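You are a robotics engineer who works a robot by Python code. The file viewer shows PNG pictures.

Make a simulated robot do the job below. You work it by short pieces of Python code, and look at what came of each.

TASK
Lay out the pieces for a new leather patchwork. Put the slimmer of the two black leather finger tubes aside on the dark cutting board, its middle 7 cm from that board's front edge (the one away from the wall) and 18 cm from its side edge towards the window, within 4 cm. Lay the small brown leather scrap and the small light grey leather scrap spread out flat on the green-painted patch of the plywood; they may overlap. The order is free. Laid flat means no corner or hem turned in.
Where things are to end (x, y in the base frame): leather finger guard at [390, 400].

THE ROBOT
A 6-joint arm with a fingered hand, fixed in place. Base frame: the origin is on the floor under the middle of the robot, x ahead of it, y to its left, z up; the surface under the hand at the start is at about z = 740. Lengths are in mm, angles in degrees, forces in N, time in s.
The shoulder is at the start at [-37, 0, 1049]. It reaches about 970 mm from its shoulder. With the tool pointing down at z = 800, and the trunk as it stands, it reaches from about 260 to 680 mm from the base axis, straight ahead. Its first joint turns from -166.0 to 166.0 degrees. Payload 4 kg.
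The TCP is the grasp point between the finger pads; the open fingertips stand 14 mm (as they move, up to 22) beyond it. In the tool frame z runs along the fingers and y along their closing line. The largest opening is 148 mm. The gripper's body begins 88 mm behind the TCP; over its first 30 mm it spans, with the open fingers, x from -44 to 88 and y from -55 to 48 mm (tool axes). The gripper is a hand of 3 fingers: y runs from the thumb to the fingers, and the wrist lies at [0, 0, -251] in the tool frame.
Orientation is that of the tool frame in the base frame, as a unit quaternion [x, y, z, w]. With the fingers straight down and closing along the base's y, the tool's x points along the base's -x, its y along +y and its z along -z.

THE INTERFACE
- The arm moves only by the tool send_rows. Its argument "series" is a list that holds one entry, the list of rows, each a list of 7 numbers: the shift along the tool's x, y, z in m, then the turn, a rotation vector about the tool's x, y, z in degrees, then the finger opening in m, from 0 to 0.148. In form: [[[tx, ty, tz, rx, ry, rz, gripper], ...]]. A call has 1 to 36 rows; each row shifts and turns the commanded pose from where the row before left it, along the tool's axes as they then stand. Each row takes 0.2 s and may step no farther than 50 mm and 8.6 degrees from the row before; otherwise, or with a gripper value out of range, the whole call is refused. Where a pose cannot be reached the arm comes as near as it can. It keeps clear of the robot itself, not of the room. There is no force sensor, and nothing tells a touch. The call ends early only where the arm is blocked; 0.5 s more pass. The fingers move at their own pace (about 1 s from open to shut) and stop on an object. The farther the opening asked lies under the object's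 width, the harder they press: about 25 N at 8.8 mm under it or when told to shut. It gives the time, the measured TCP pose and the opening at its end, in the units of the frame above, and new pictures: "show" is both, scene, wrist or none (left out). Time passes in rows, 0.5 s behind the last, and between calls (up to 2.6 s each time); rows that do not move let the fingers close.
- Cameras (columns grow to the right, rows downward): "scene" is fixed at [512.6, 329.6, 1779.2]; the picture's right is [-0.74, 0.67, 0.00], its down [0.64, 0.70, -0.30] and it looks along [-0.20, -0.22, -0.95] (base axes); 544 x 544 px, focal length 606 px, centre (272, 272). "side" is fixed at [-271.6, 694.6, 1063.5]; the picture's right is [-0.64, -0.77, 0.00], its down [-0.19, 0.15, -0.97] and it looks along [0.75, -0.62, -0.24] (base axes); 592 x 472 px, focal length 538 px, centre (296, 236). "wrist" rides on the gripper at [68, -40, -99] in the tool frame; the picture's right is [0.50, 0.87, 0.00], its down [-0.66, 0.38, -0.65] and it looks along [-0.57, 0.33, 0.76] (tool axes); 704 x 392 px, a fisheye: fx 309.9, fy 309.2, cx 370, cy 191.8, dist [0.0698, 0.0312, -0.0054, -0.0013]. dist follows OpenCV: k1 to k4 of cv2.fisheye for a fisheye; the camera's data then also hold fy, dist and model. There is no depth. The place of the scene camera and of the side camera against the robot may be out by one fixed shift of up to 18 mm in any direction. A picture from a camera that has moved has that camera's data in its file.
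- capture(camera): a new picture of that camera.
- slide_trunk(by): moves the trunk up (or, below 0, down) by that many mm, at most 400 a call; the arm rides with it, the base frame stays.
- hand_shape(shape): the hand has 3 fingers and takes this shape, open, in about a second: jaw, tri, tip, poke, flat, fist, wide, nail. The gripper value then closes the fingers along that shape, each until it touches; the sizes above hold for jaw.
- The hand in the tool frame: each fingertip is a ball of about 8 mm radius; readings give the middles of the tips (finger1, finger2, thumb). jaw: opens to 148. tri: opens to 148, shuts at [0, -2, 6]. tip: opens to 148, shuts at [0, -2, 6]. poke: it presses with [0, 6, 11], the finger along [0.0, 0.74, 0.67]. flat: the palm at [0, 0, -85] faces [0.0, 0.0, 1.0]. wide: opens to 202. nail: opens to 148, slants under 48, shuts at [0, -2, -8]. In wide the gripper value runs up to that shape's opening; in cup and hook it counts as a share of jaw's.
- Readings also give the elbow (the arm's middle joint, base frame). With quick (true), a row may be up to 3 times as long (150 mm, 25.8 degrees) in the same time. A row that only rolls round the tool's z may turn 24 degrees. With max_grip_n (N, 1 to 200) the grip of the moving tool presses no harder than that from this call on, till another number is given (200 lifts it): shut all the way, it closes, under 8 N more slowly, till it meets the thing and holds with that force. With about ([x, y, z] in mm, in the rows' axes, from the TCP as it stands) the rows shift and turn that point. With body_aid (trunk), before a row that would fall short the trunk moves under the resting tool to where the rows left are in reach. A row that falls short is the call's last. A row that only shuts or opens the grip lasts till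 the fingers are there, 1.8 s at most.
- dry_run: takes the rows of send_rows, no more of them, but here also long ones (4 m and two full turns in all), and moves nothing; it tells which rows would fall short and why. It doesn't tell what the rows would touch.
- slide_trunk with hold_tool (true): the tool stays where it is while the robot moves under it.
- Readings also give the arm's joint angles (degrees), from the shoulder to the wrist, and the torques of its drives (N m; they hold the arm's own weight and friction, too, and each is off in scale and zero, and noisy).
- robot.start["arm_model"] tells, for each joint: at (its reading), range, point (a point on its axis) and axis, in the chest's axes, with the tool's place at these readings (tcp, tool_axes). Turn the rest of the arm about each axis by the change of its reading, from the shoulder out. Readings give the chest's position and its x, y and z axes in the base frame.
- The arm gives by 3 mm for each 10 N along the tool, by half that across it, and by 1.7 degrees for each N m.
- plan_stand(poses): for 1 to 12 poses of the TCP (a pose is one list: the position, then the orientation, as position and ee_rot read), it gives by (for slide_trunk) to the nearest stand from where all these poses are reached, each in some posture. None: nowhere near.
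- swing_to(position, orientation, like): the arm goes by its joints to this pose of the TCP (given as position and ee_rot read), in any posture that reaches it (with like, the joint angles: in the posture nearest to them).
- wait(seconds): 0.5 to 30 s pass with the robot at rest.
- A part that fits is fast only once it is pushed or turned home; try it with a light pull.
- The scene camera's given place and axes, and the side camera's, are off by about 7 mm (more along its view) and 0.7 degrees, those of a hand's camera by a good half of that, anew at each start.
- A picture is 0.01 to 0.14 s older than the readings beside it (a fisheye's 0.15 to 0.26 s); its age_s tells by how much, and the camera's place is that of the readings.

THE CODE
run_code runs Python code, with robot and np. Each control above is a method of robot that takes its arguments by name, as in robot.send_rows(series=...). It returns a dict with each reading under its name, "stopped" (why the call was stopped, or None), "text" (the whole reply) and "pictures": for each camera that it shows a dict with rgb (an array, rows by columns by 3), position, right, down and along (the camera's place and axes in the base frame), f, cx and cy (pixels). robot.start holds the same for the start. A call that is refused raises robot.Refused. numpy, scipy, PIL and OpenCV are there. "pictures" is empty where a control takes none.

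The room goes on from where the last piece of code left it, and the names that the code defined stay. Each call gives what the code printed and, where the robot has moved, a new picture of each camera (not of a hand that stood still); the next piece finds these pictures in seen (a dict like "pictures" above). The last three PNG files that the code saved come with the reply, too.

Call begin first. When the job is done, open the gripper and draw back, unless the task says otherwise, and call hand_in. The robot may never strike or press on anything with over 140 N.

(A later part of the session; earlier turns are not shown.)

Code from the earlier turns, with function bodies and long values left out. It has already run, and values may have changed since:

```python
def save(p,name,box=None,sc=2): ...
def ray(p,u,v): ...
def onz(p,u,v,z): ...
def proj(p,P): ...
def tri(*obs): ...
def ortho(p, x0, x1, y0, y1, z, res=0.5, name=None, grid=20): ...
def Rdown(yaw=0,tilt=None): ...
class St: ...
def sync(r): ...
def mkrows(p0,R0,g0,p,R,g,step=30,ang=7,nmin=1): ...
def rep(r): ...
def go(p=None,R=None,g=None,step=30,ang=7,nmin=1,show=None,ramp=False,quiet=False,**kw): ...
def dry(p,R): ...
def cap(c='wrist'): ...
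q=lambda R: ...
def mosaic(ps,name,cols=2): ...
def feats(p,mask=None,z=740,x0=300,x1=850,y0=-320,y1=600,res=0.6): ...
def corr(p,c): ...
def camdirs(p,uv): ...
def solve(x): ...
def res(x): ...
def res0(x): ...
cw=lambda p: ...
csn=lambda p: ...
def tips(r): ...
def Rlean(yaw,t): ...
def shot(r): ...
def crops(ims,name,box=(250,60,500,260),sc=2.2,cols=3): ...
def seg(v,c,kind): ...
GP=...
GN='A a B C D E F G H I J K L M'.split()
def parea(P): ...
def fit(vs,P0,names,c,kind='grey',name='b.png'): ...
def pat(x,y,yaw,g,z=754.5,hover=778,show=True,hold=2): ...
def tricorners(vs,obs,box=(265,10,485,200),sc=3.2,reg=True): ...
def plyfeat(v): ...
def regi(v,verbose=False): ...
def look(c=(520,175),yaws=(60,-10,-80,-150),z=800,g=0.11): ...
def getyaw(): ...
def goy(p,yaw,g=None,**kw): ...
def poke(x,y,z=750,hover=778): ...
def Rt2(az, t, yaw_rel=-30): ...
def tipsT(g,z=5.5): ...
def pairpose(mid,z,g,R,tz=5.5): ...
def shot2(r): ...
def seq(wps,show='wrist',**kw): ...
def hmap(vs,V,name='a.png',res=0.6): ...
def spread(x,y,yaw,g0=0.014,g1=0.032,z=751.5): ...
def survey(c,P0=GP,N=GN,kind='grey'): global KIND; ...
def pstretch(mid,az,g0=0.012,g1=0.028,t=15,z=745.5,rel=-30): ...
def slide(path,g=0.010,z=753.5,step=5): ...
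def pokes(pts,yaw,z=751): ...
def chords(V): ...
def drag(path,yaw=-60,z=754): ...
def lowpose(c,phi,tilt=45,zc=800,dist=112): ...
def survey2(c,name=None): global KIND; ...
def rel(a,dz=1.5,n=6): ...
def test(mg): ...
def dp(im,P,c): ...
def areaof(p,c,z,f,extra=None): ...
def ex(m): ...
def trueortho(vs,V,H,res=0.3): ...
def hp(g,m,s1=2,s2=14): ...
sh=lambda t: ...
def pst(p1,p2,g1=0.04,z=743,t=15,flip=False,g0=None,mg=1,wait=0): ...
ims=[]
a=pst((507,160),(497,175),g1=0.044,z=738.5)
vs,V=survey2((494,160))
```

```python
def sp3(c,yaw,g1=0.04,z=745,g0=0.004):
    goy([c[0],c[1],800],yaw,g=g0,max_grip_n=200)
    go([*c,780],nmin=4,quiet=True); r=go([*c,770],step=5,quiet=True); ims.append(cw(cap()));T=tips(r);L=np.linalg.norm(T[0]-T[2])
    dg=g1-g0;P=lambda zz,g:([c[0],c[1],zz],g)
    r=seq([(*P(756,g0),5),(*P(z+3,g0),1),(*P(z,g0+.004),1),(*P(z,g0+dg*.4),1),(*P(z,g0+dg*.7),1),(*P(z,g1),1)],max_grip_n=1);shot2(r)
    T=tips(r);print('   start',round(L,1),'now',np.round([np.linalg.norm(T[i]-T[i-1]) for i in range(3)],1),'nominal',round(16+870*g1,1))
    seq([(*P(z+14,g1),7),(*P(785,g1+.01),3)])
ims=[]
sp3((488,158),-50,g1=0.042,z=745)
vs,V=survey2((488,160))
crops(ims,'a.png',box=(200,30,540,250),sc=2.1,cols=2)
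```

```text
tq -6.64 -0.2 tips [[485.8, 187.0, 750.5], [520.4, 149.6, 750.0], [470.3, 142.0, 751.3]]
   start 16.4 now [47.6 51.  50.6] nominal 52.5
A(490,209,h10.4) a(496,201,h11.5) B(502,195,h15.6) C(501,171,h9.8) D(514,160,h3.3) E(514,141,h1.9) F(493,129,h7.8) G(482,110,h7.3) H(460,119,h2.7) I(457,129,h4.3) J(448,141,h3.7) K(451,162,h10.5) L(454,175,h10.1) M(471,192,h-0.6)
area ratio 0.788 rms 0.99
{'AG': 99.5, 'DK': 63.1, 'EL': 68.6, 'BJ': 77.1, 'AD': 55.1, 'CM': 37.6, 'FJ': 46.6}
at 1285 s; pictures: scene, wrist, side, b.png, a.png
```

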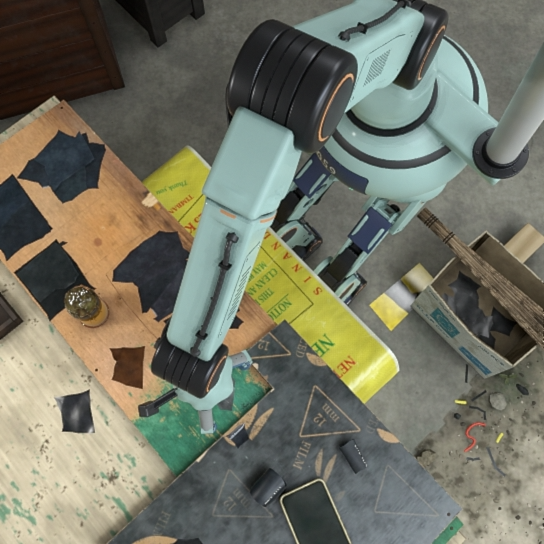

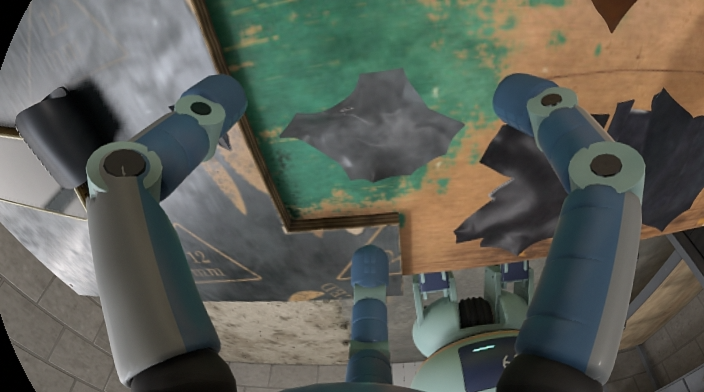

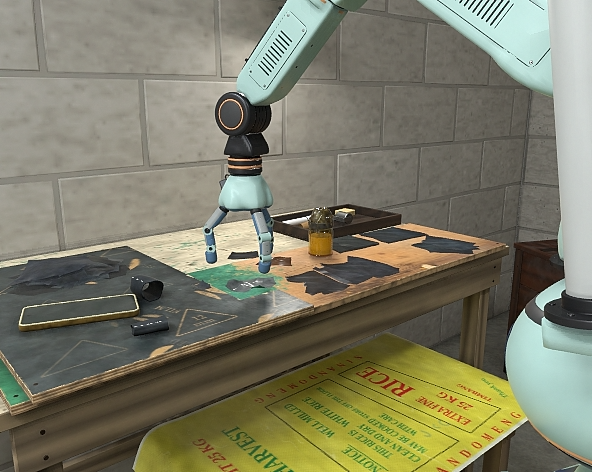

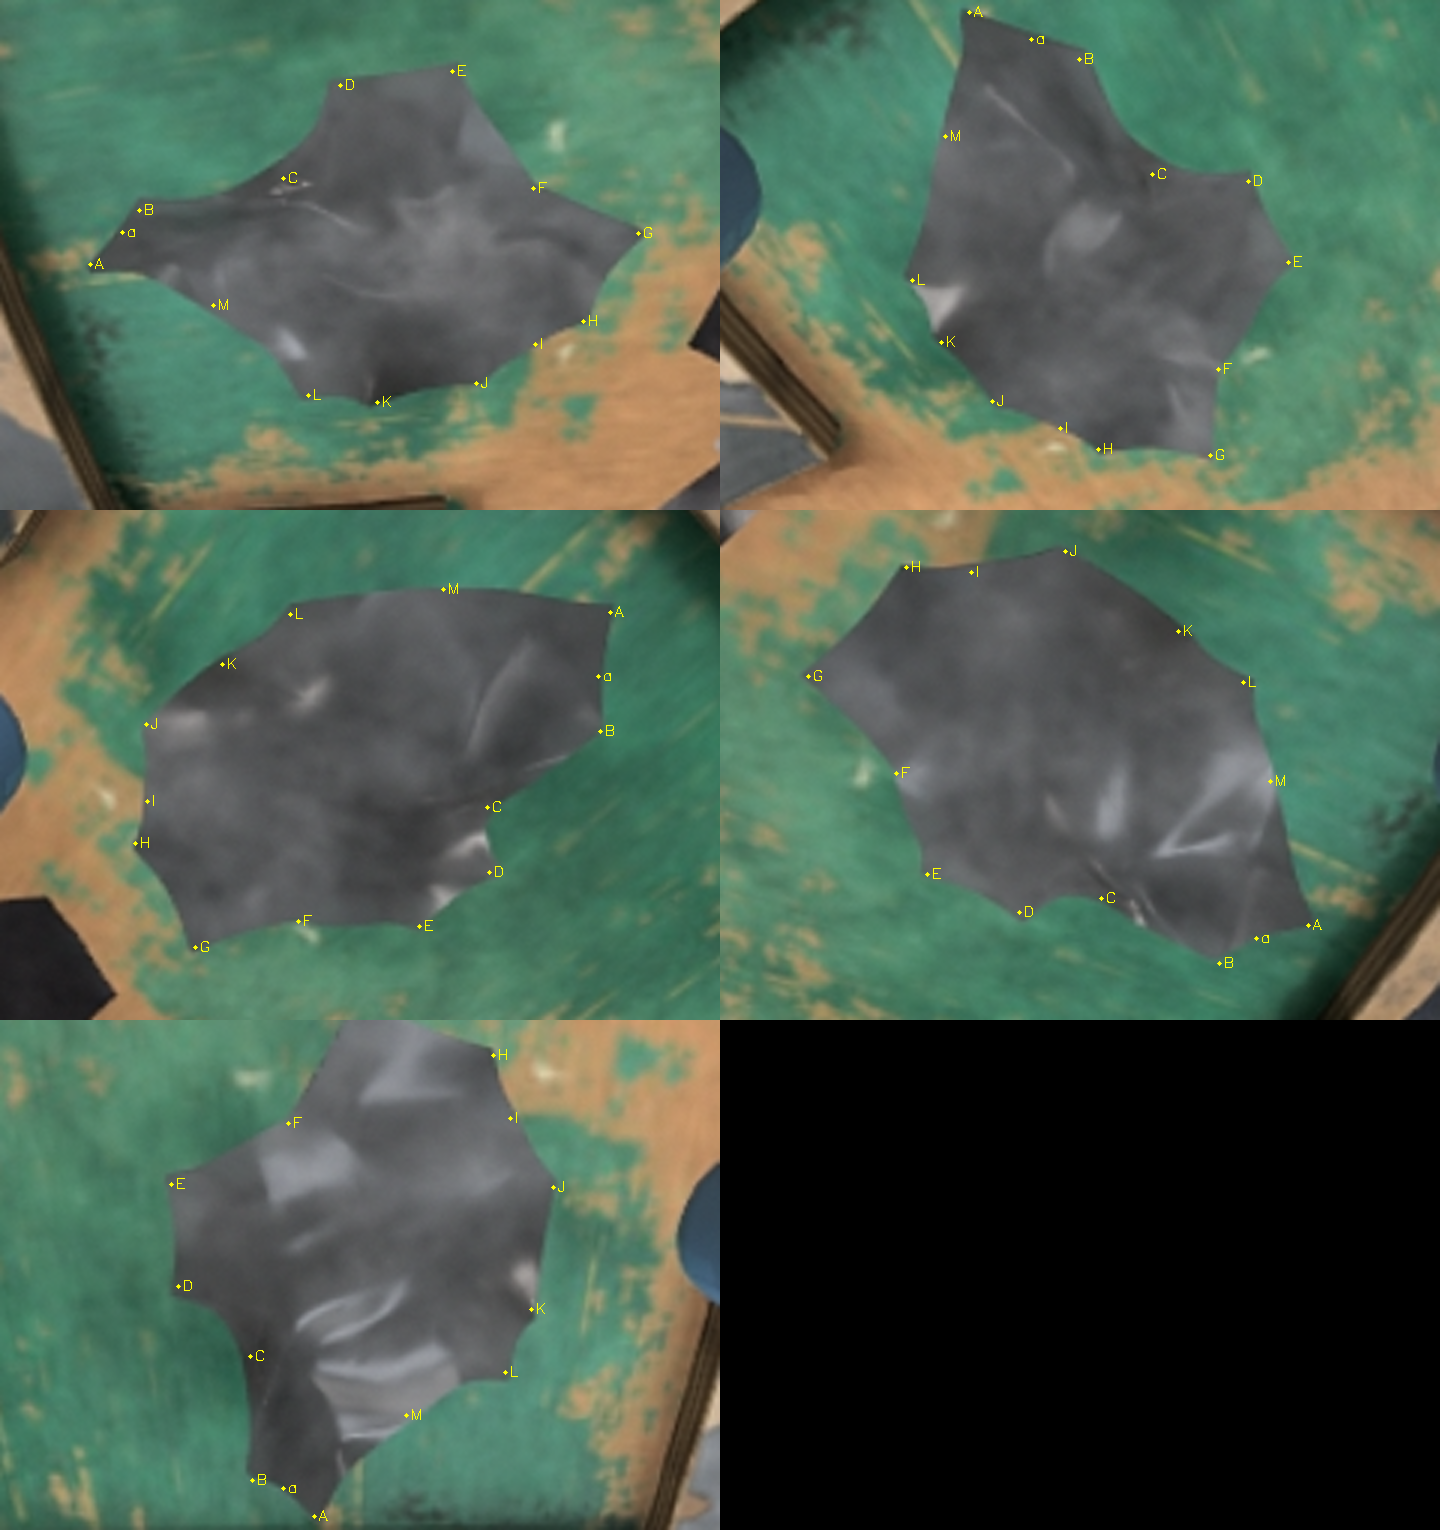

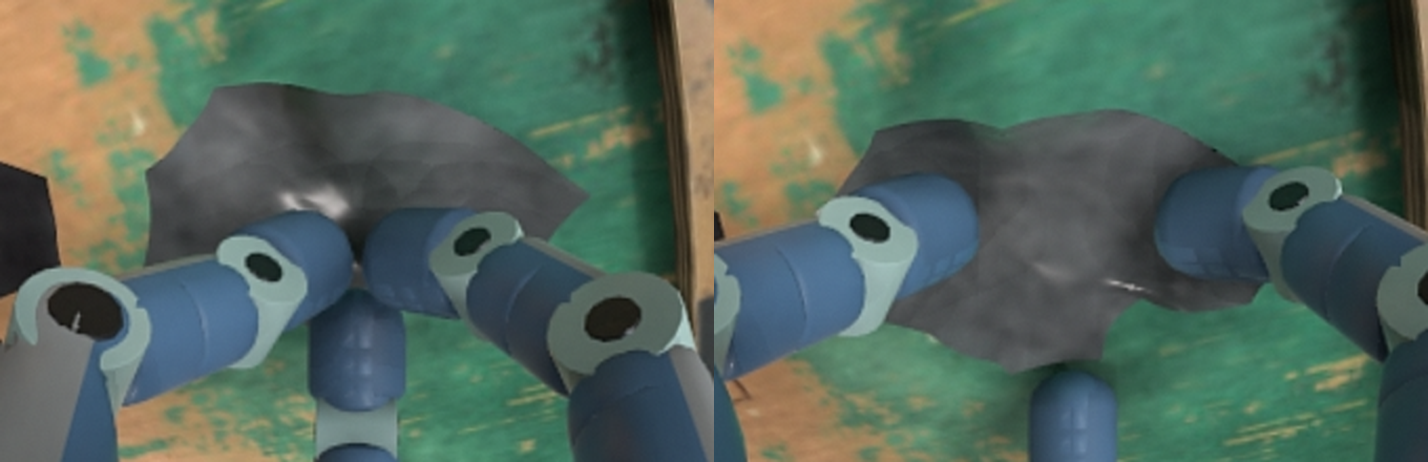

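```python
def anch(p1,az_s,g1=0.044,z=738.5,t=15,flip=False,g0=0.003,k=0.8):
    # anchor at p1, other tip strokes along azimuth az_s
    p1=np.array(p1,float);d=np.array([np.cos(np.radians(az_s)),np.sin(np.radians(az_s))])
    az=az_s+180+(90 if flip else -90)
    while az-30>68: az-=360
    while az-30<-232: az+=360
    assert az-30<=68,('yaw out',az)
    R=Rt2(az,t,-30);dg=g1-g0
    M=lambda g:p1+d*(16.5+870*(g-g0)*k)/2
    P=lambda zz,g:(pairpose(M(g),zz,g,R),g)
    goy([*M(g0),800],az-30,g=g0,max_grip_n=200)
    go(P(778,g0)[0],R,nmin=4,quiet=True)
    r=go(P(768,g0)[0],step=5,quiet=True);ims.append(cw(cap()));print('   start',np.round(tips(r)[::2]).tolist())
    r=seq([(*P(751,g0),5),(*P(z+3,g0),1),(*P(z,g0+.004),1),(*P(z,g0+dg*.33),1),(*P(z,g0+dg*.55),1),(*P(z,g0+dg*.78),1),(*P(z,g1),1)],max_grip_n=1);shot2(r)
    rel((M(g1),R,g1,z,az),dz=2,n=7)
def chords(V):
    d=lambda a,b:round(float(np.linalg.norm(V[GN.index(a)]-V[GN.index(b)])),1)
    print({k:d(*k) for k in ('AG','DK','EL','BJ','AD','CM','FJ','CL','BD','BL')})
chords(np.c_[GP,np.zeros(len(GP))]);chords(V)
ims=[]
anch((497,172),188)
vs,V=survey2((484,160))
crops(ims,'a.png',box=(200,30,540,250),sc=2.1,cols=2)
```

```text
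{'AG': 108.5, 'DK': 72.5, 'EL': 77.6, 'BJ': 87.5, 'AD': 62.1, 'CM': 40.0, 'FJ': 48.0, 'CL': 60.0, 'BD': 45.4, 'BL': 62.4}
{'AG': 99.5, 'DK': 63.1, 'EL': 68.6, 'BJ': 77.1, 'AD': 55.1, 'CM': 37.6, 'FJ': 46.6, 'CL': 46.8, 'BD': 39.6, 'BL': 51.9}
   start [[497.0, 172.0, 768.0], [458.0, 178.0, 765.0]]
   tq -7.24 0.23 tips [[498.2, 173.3, 748.7], [485.6, 125.5, 756.6], [458.0, 164.4, 749.9]]
A(468,204,h17.0) a(475,197,h12.1) B(481,194,h7.6) C(485,175,h4.2) D(493,155,h4.7) E(494,142,h1.8) F(476,128,h11.6) G(466,108,h11.1) H(445,116,h5.7) I(440,124,h5.9) J(431,135,h3.2) K(431,157,h8.7) L(435,170,h12.2) M(446,181,h4.3)
area ratio 0.768 rms 1.31
{'AG': 96.0, 'DK': 62.1, 'EL': 66.3, 'BJ': 77.7, 'AD': 56.2, 'CM': 39.2, 'FJ': 46.2, 'CL': 50.7, 'BD': 40.6, 'BL': 51.7}
at 1308 s; pictures: scene, wrist, side, b.png, a.png
```

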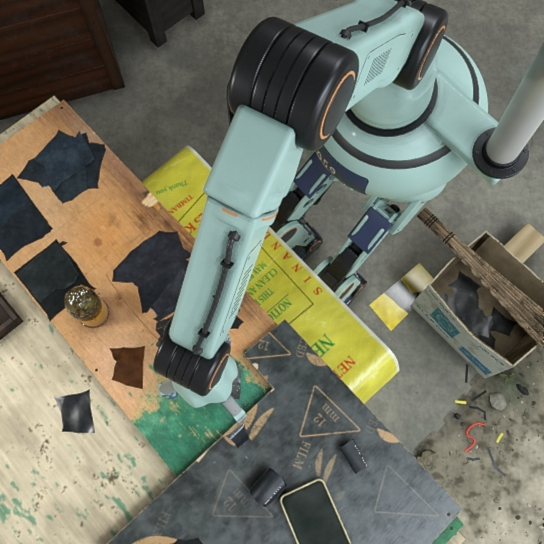

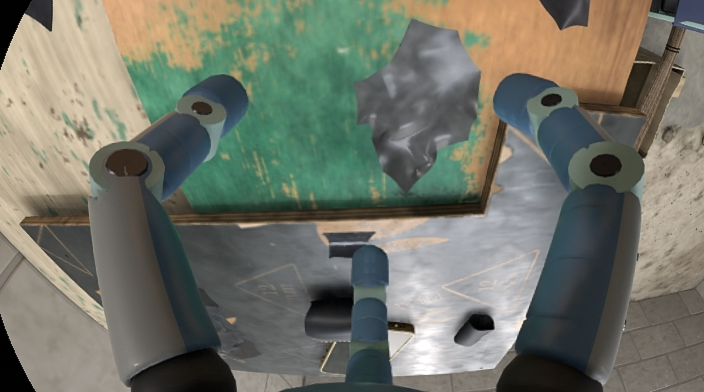

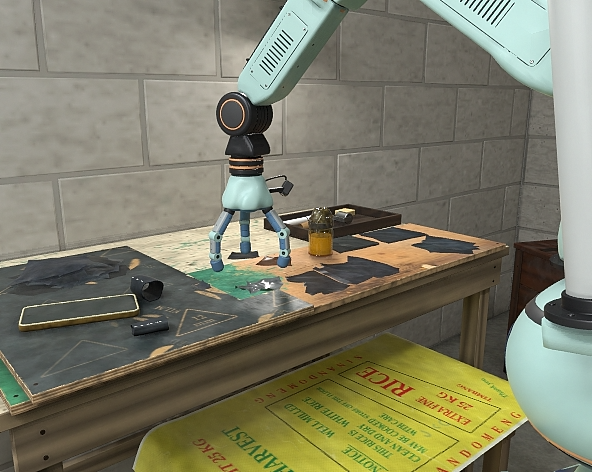

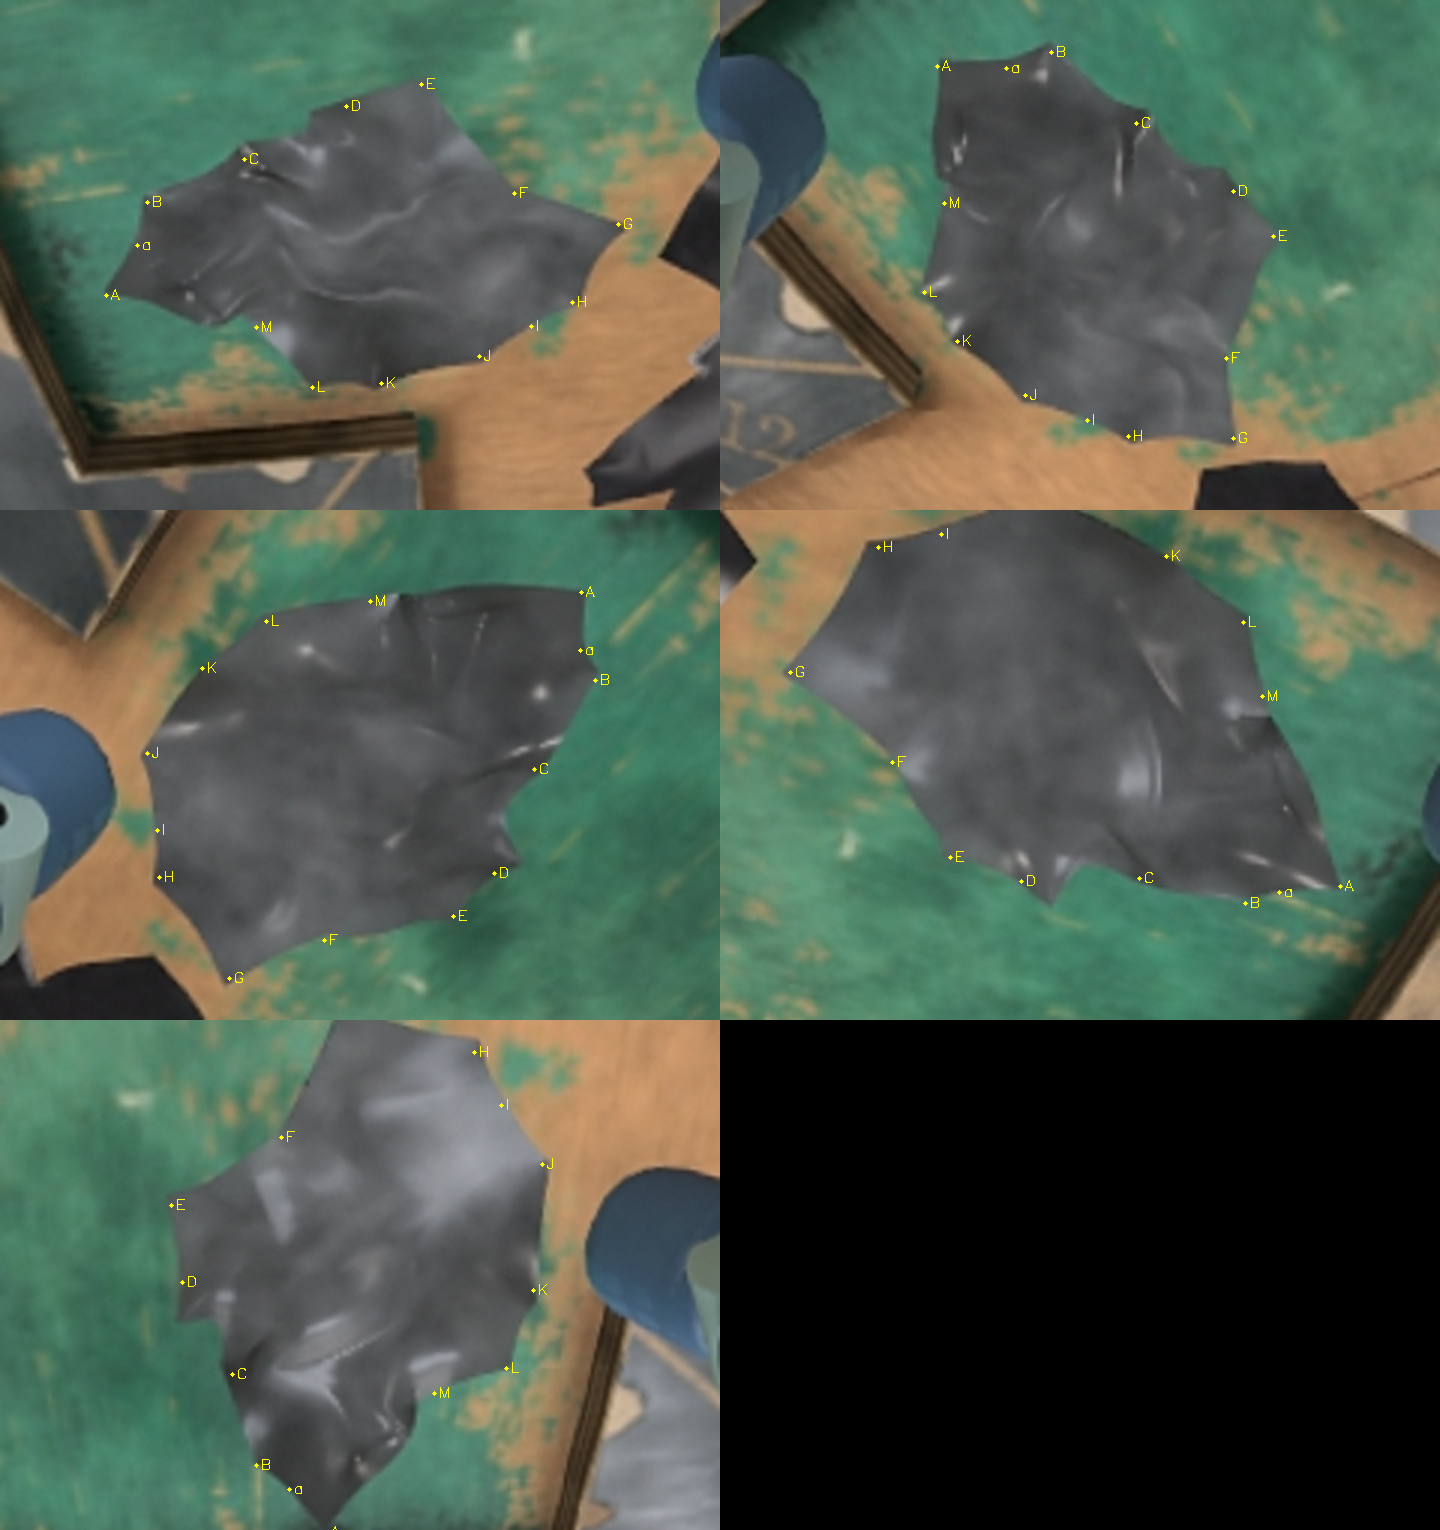

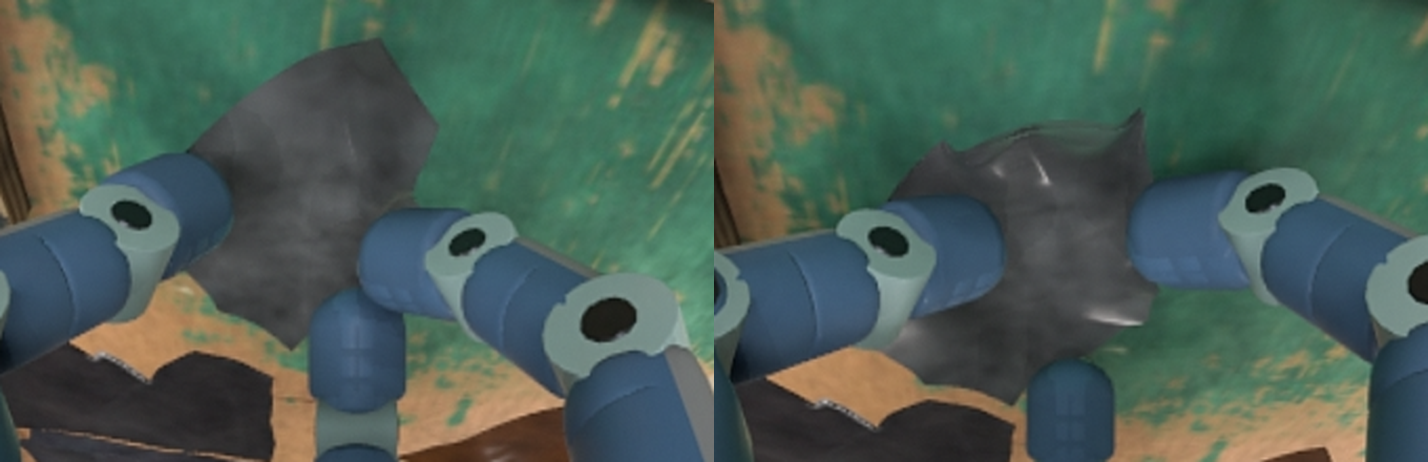

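```python
ims=[]
goy([470,155,808],-30,max_grip_n=200)
drag([(461,152),(516,158)],yaw=-30)
vs,V,H=survey((520,162)); chords(V)
mosaic([ortho(vs[i],470,570,105,220,746,0.2,None,10) for i in (0,3,5,8)],'c.png',2)
```

```text
tq -16.71 -6.39 tips [[506.4, 176.3, 789.0], [536.2, 159.2, 787.6], [516.6, 158.9, 749.2]]
A(521,209,h8.8) a(527,200,h16.8) B(527,196,h23.9) C(537,180,h14.5) D(543,162,h12.6) E(548,150,h1.1) F(528,132,h5.5) G(520,112,h5.3) H(498,120,h3.6) I(490,131,h6.0) J(483,139,h5.4) K(484,160,h11.7) L(487,175,h13.0) M(504,189,h-0.1)
area ratio 0.742 rms 0.99
height pct 50/90/max [ 5. 11. 16.]
{'AG': 96.7, 'DK': 58.9, 'EL': 66.7, 'BJ': 74.4, 'AD': 52.0, 'CM': 37.2, 'FJ': 46.0, 'CL': 50.0, 'BD': 39.5, 'BL': 46.9}
at 1336 s; pictures: scene, wrist, side, b.png, a.png, c.png
```

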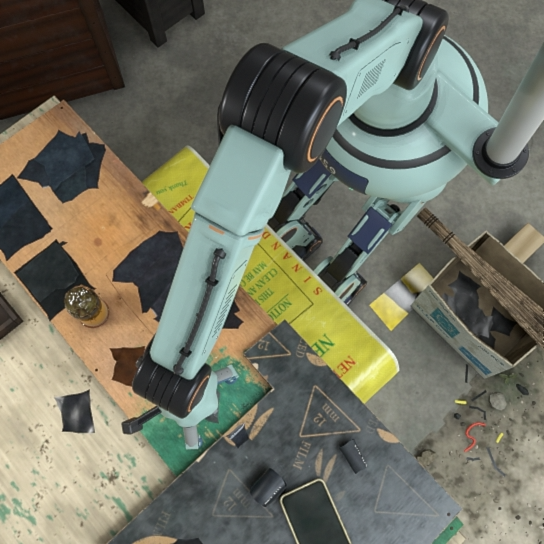

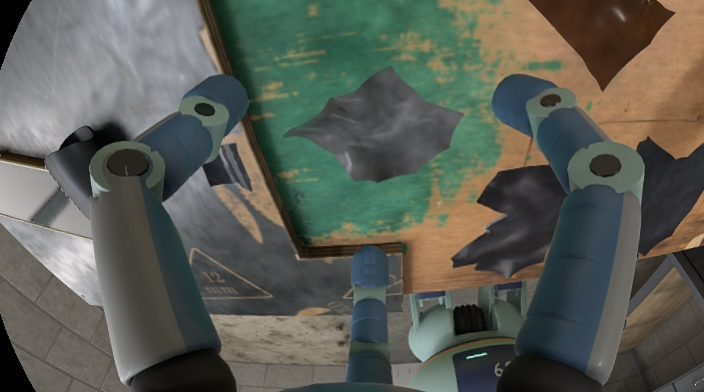

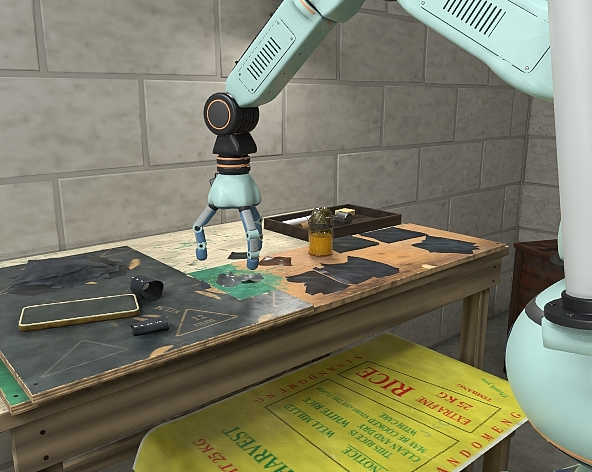

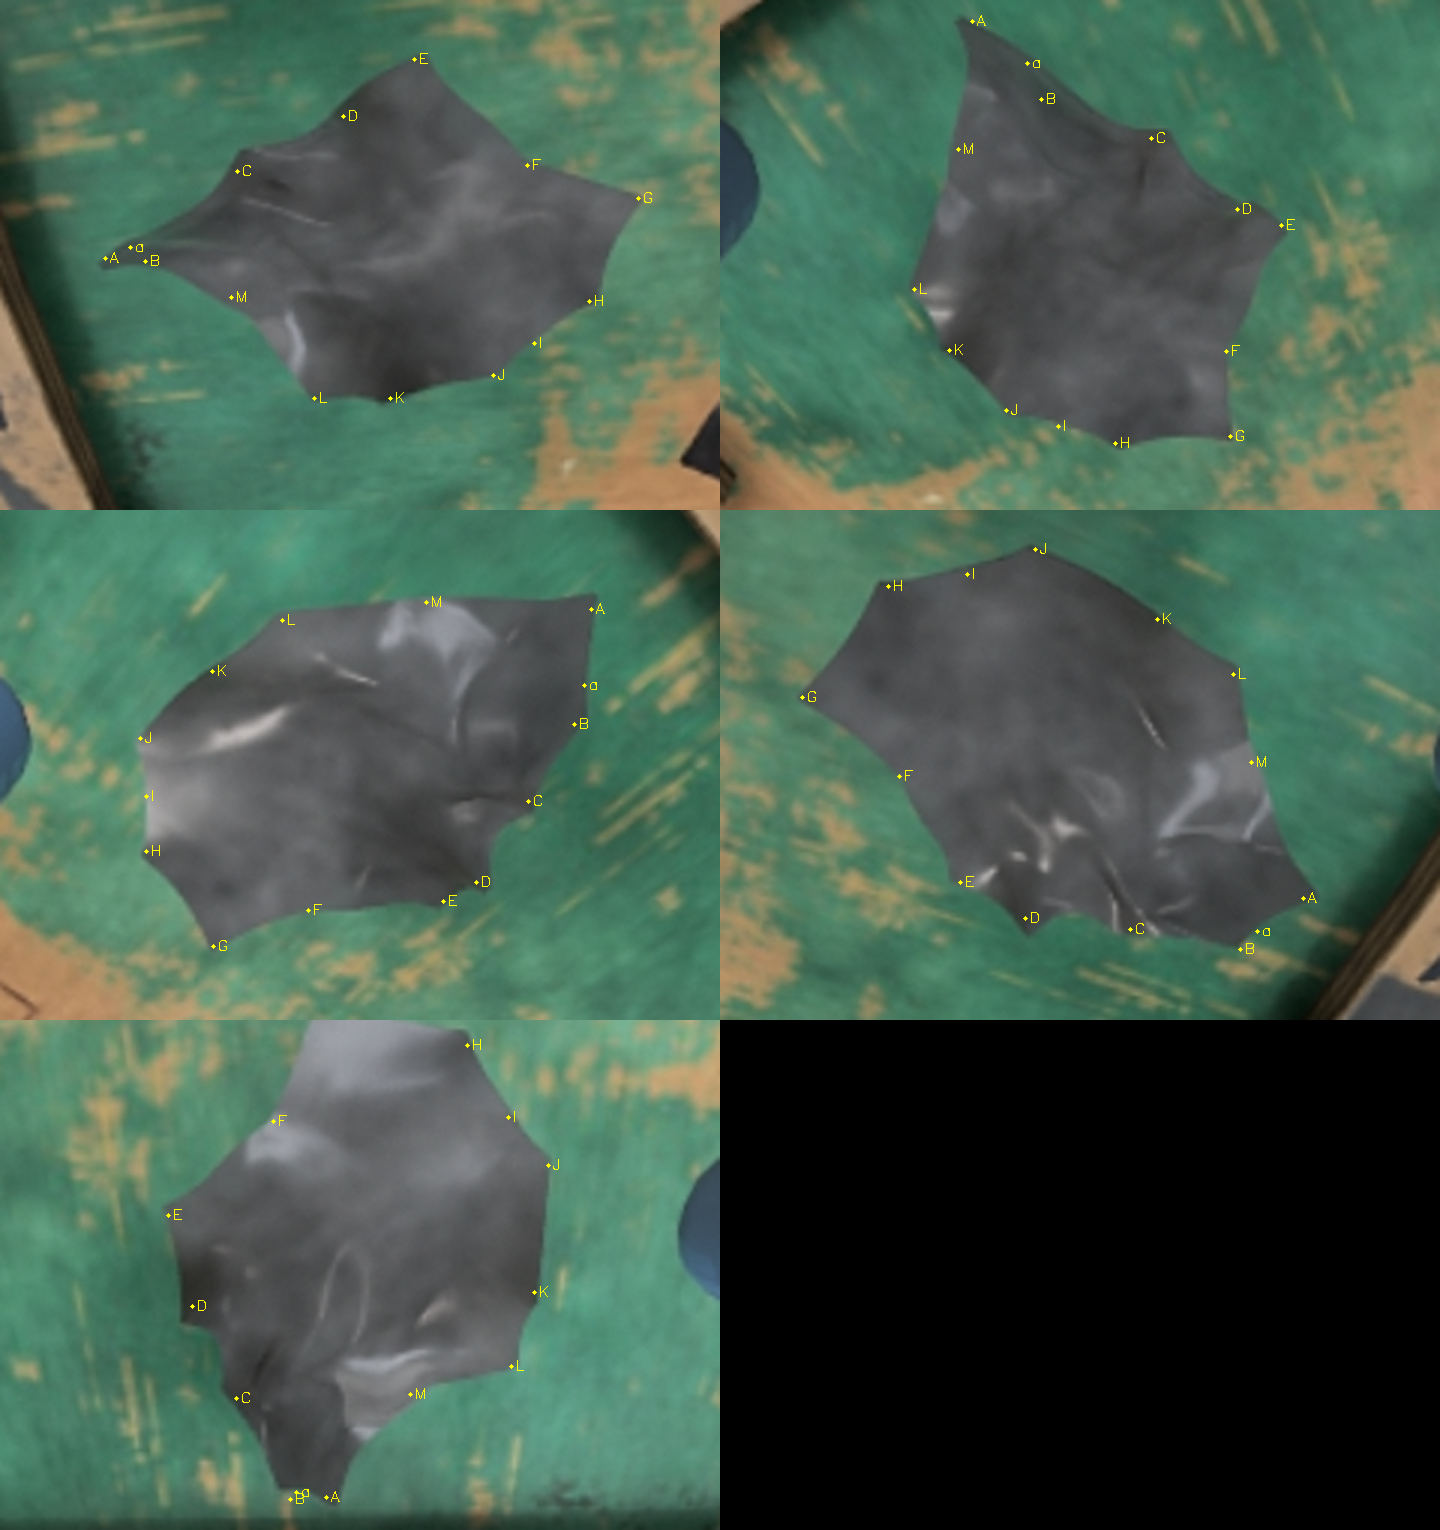

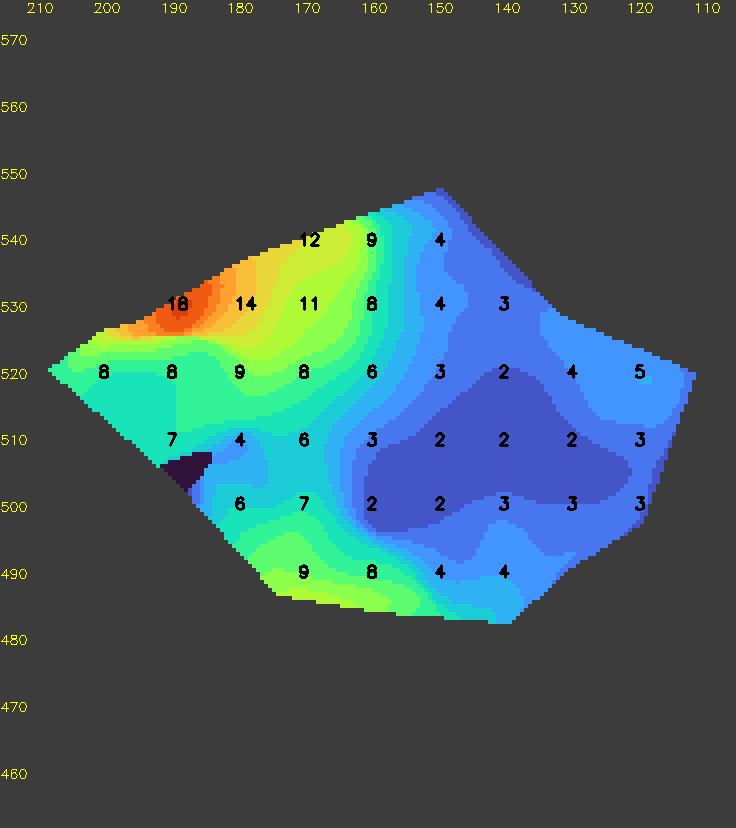

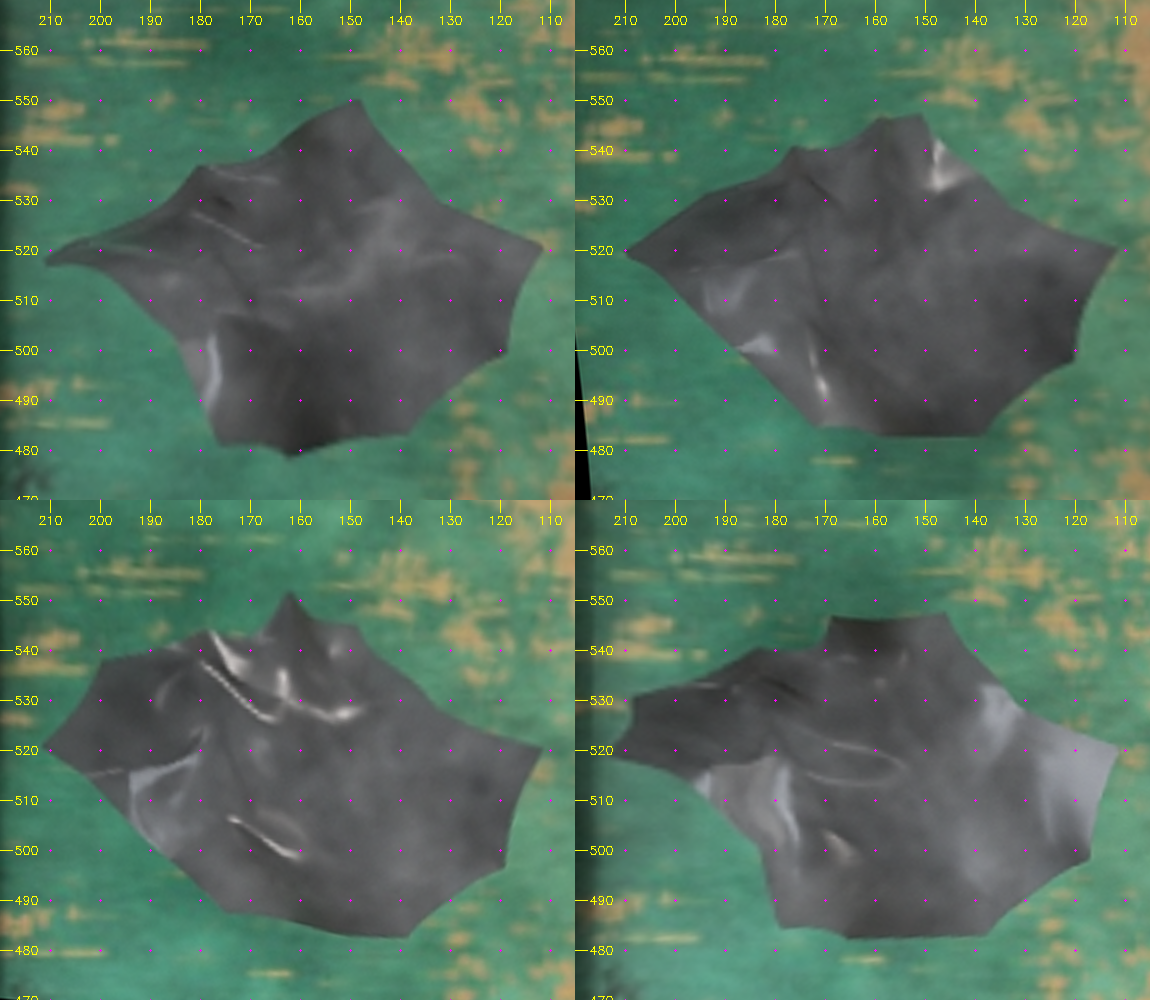

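```python
def settle(g0,tol=2.5):
    for k in range(4):
        r=robot.wait(seconds=0.5);f=np.array(r['fingertips'])
        d=np.array([np.linalg.norm(f[i]-f[i-1]) for i in range(3)]);e=np.linalg.norm(f.mean(0)[:2])
        if np.ptp(d)<tol and abs(d.mean()-(15+870*g0))<3.5 and e<2.5: return d.mean()
        print('   unsettled',np.round(d,1),round(e,1))
        if k==1: go(g=g0+0.02,nmin=2,quiet=True);go(g=g0,nmin=4,quiet=True)
    raise RuntimeError('fingers not settled')
def stroke(mid,azd,g1=0.046,z=738.5,t=15,flip=False,g0=0.008,bias=0.0,hov=774):
    # finger goes along azimuth azd, thumb the other way; bias: hand shift along azd during the stroke (mm)
    mid=np.array(mid,float);d=np.array([np.cos(np.radians(azd)),np.sin(np.radians(azd))])
    az=azd+(90 if flip else -90)
    while az-30>68: az-=360
    while az-30<-232: az+=360
    assert az-30<=68,('yaw out',az)
    R=Rt2(az,t,-30);dg=g1-g0
    P=lambda zz,g:(pairpose(mid+d*bias*min(1,(g-g0)/dg),zz,g,R),g)
    goy([*mid,803],az-30,g=g0,max_grip_n=200)
    go(P(hov+6,g0)[0],R,nmin=4,quiet=True)
    L=settle(g0)
    go(P(hov,g0)[0],step=6,quiet=True,max_grip_n=1);ims.append(cw(cap()));L=settle(g0)
    r=seq([(*P(752,g0),5),(*P(z+6,g0),1),(*P(z+1,g0+.004),1),(*P(z,g0+dg*.33),1),(*P(z,g0+dg*.55),1),(*P(z,g0+dg*.78),1),(*P(z,g1),1)]);shot2(r)
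    T=tips(r);print('   start',round(L,1),'now',round(np.linalg.norm(T[0]-T[2]),1),'nominal',round(15+870*g1,1))
    rel((mid+d*bias,R,g1,z,az),dz=2,n=7)
ims=[]
stroke((510,175),30,g1=0.046,hov=778)
vs,V=survey2((518,162))
crops(ims,'a.png',box=(200,30,540,250),sc=2.1,cols=2)
```

```text
tq -8.74 0.49 tips [[532.0, 190.1, 750.0], [535.9, 138.8, 758.3], [492.7, 165.0, 750.1]]
   start 21.4 now 46.6 nominal 55.0
A(519,206,h7.6) a(526,199,h9.4) B(532,195,h13.6) C(533,167,h6.5) D(538,161,h11.1) E(541,144,h1.2) F(521,128,h10.3) G(513,109,h10.6) H(491,116,h7.3) I(484,128,h8.6) J(476,136,h5.7) K(477,159,h8.8) L(482,171,h10.1) M(499,186,h1.1)
area ratio 0.779 rms 1.03
{'AG': 97.1, 'DK': 60.9, 'EL': 64.8, 'BJ': 82.0, 'AD': 48.5, 'CM': 39.8, 'FJ': 46.2, 'CL': 51.3, 'BD': 34.4, 'BL': 55.9}
at 1361 s; pictures: scene, wrist, side, b.png, a.png
```

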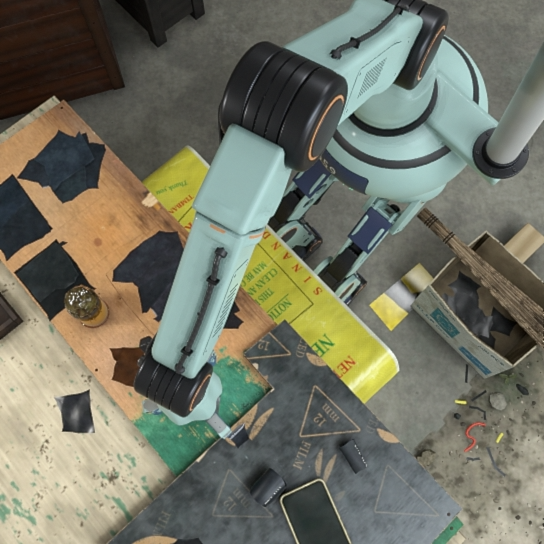

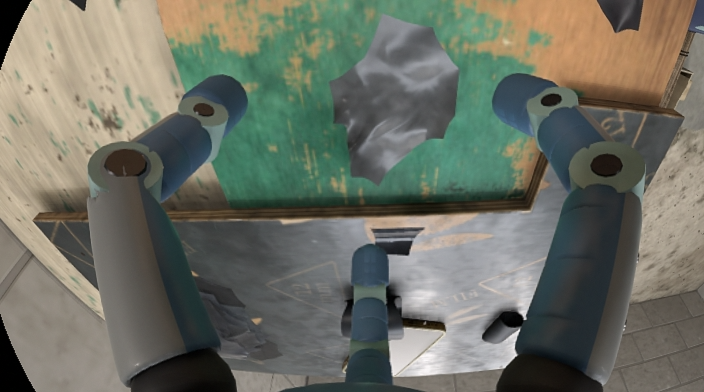

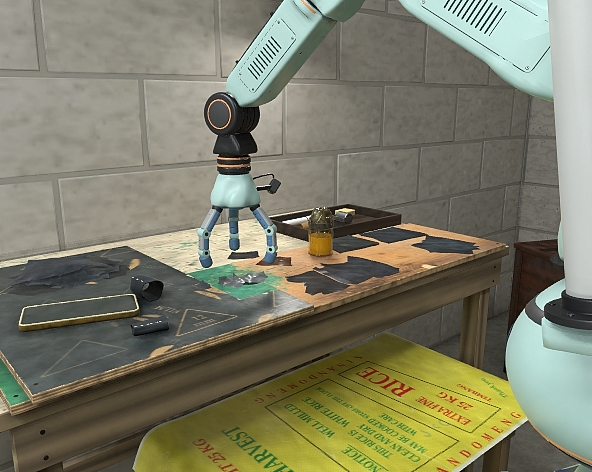

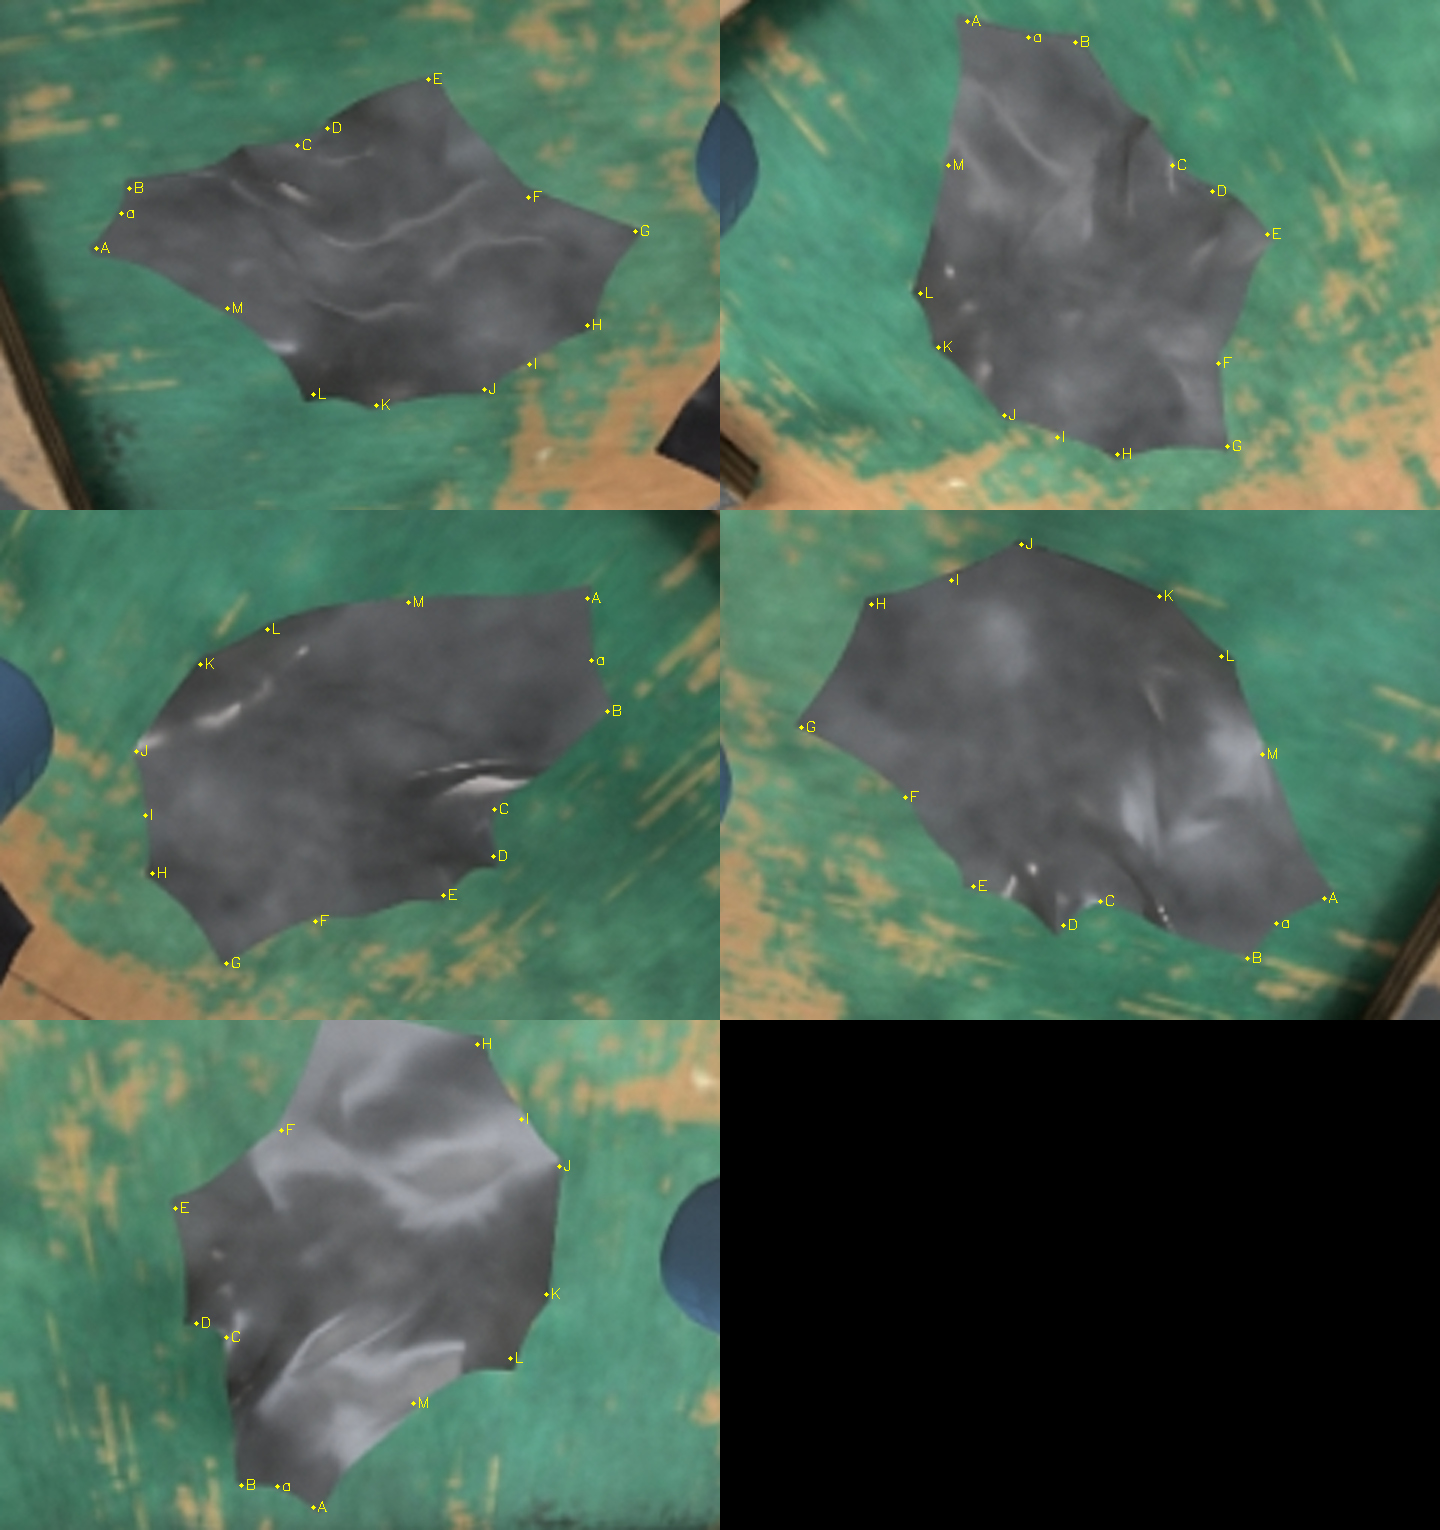

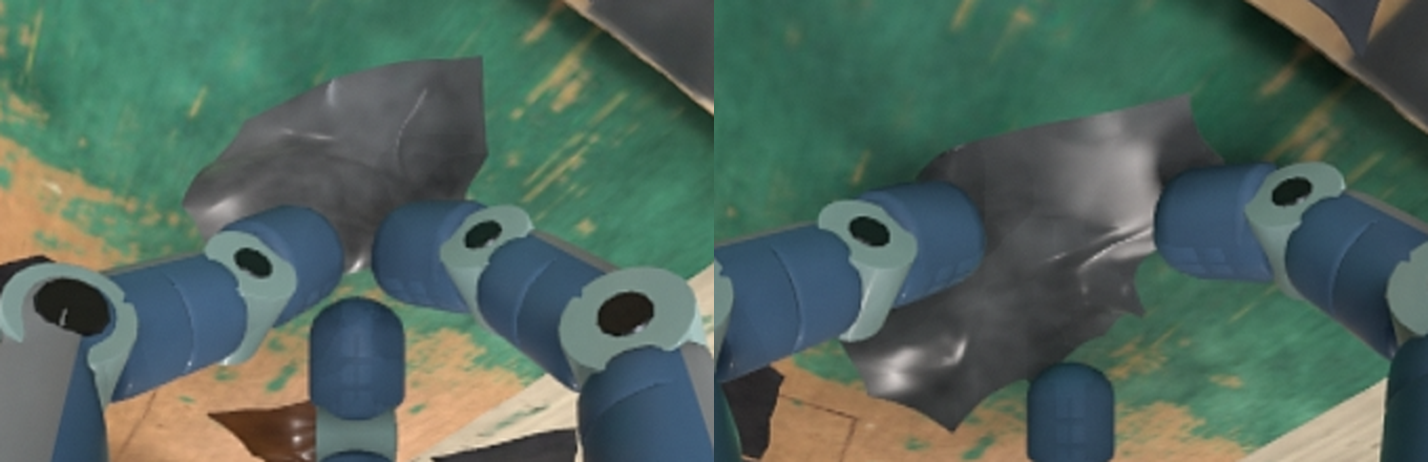

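```python
ims=[]
stroke((526,165),100,g1=0.044)
vs,V=survey2((512,160))
crops(ims,'a.png',box=(200,30,540,250),sc=2.1,cols=2)
```

```text
tq -7.35 -0.71 tips [[523.6, 187.7, 749.4], [571.3, 174.6, 756.7], [533.3, 146.7, 750.9]]
   start 20.1 now 42.2 nominal 53.3
A(520,197,h12.0) a(526,192,h4.8) B(534,187,h5.5) C(533,157,h2.7) D(541,149,h1.5) E(540,130,h5.4) F(520,119,h15.1) G(511,100,h14.2) H(490,109,h5.7) I(484,120,h5.0) J(477,128,h2.6) K(479,150,h7.4) L(484,161,h10.9) M(501,177,h8.3)
area ratio 0.766 rms 1.13
{'AG': 97.3, 'DK': 62.4, 'EL': 64.3, 'BJ': 82.2, 'AD': 53.1, 'CM': 37.9, 'FJ': 46.3, 'CL': 49.7, 'BD': 38.2, 'BL': 56.3}
at 1383 s; pictures: scene, wrist, side, b.png, a.png
```

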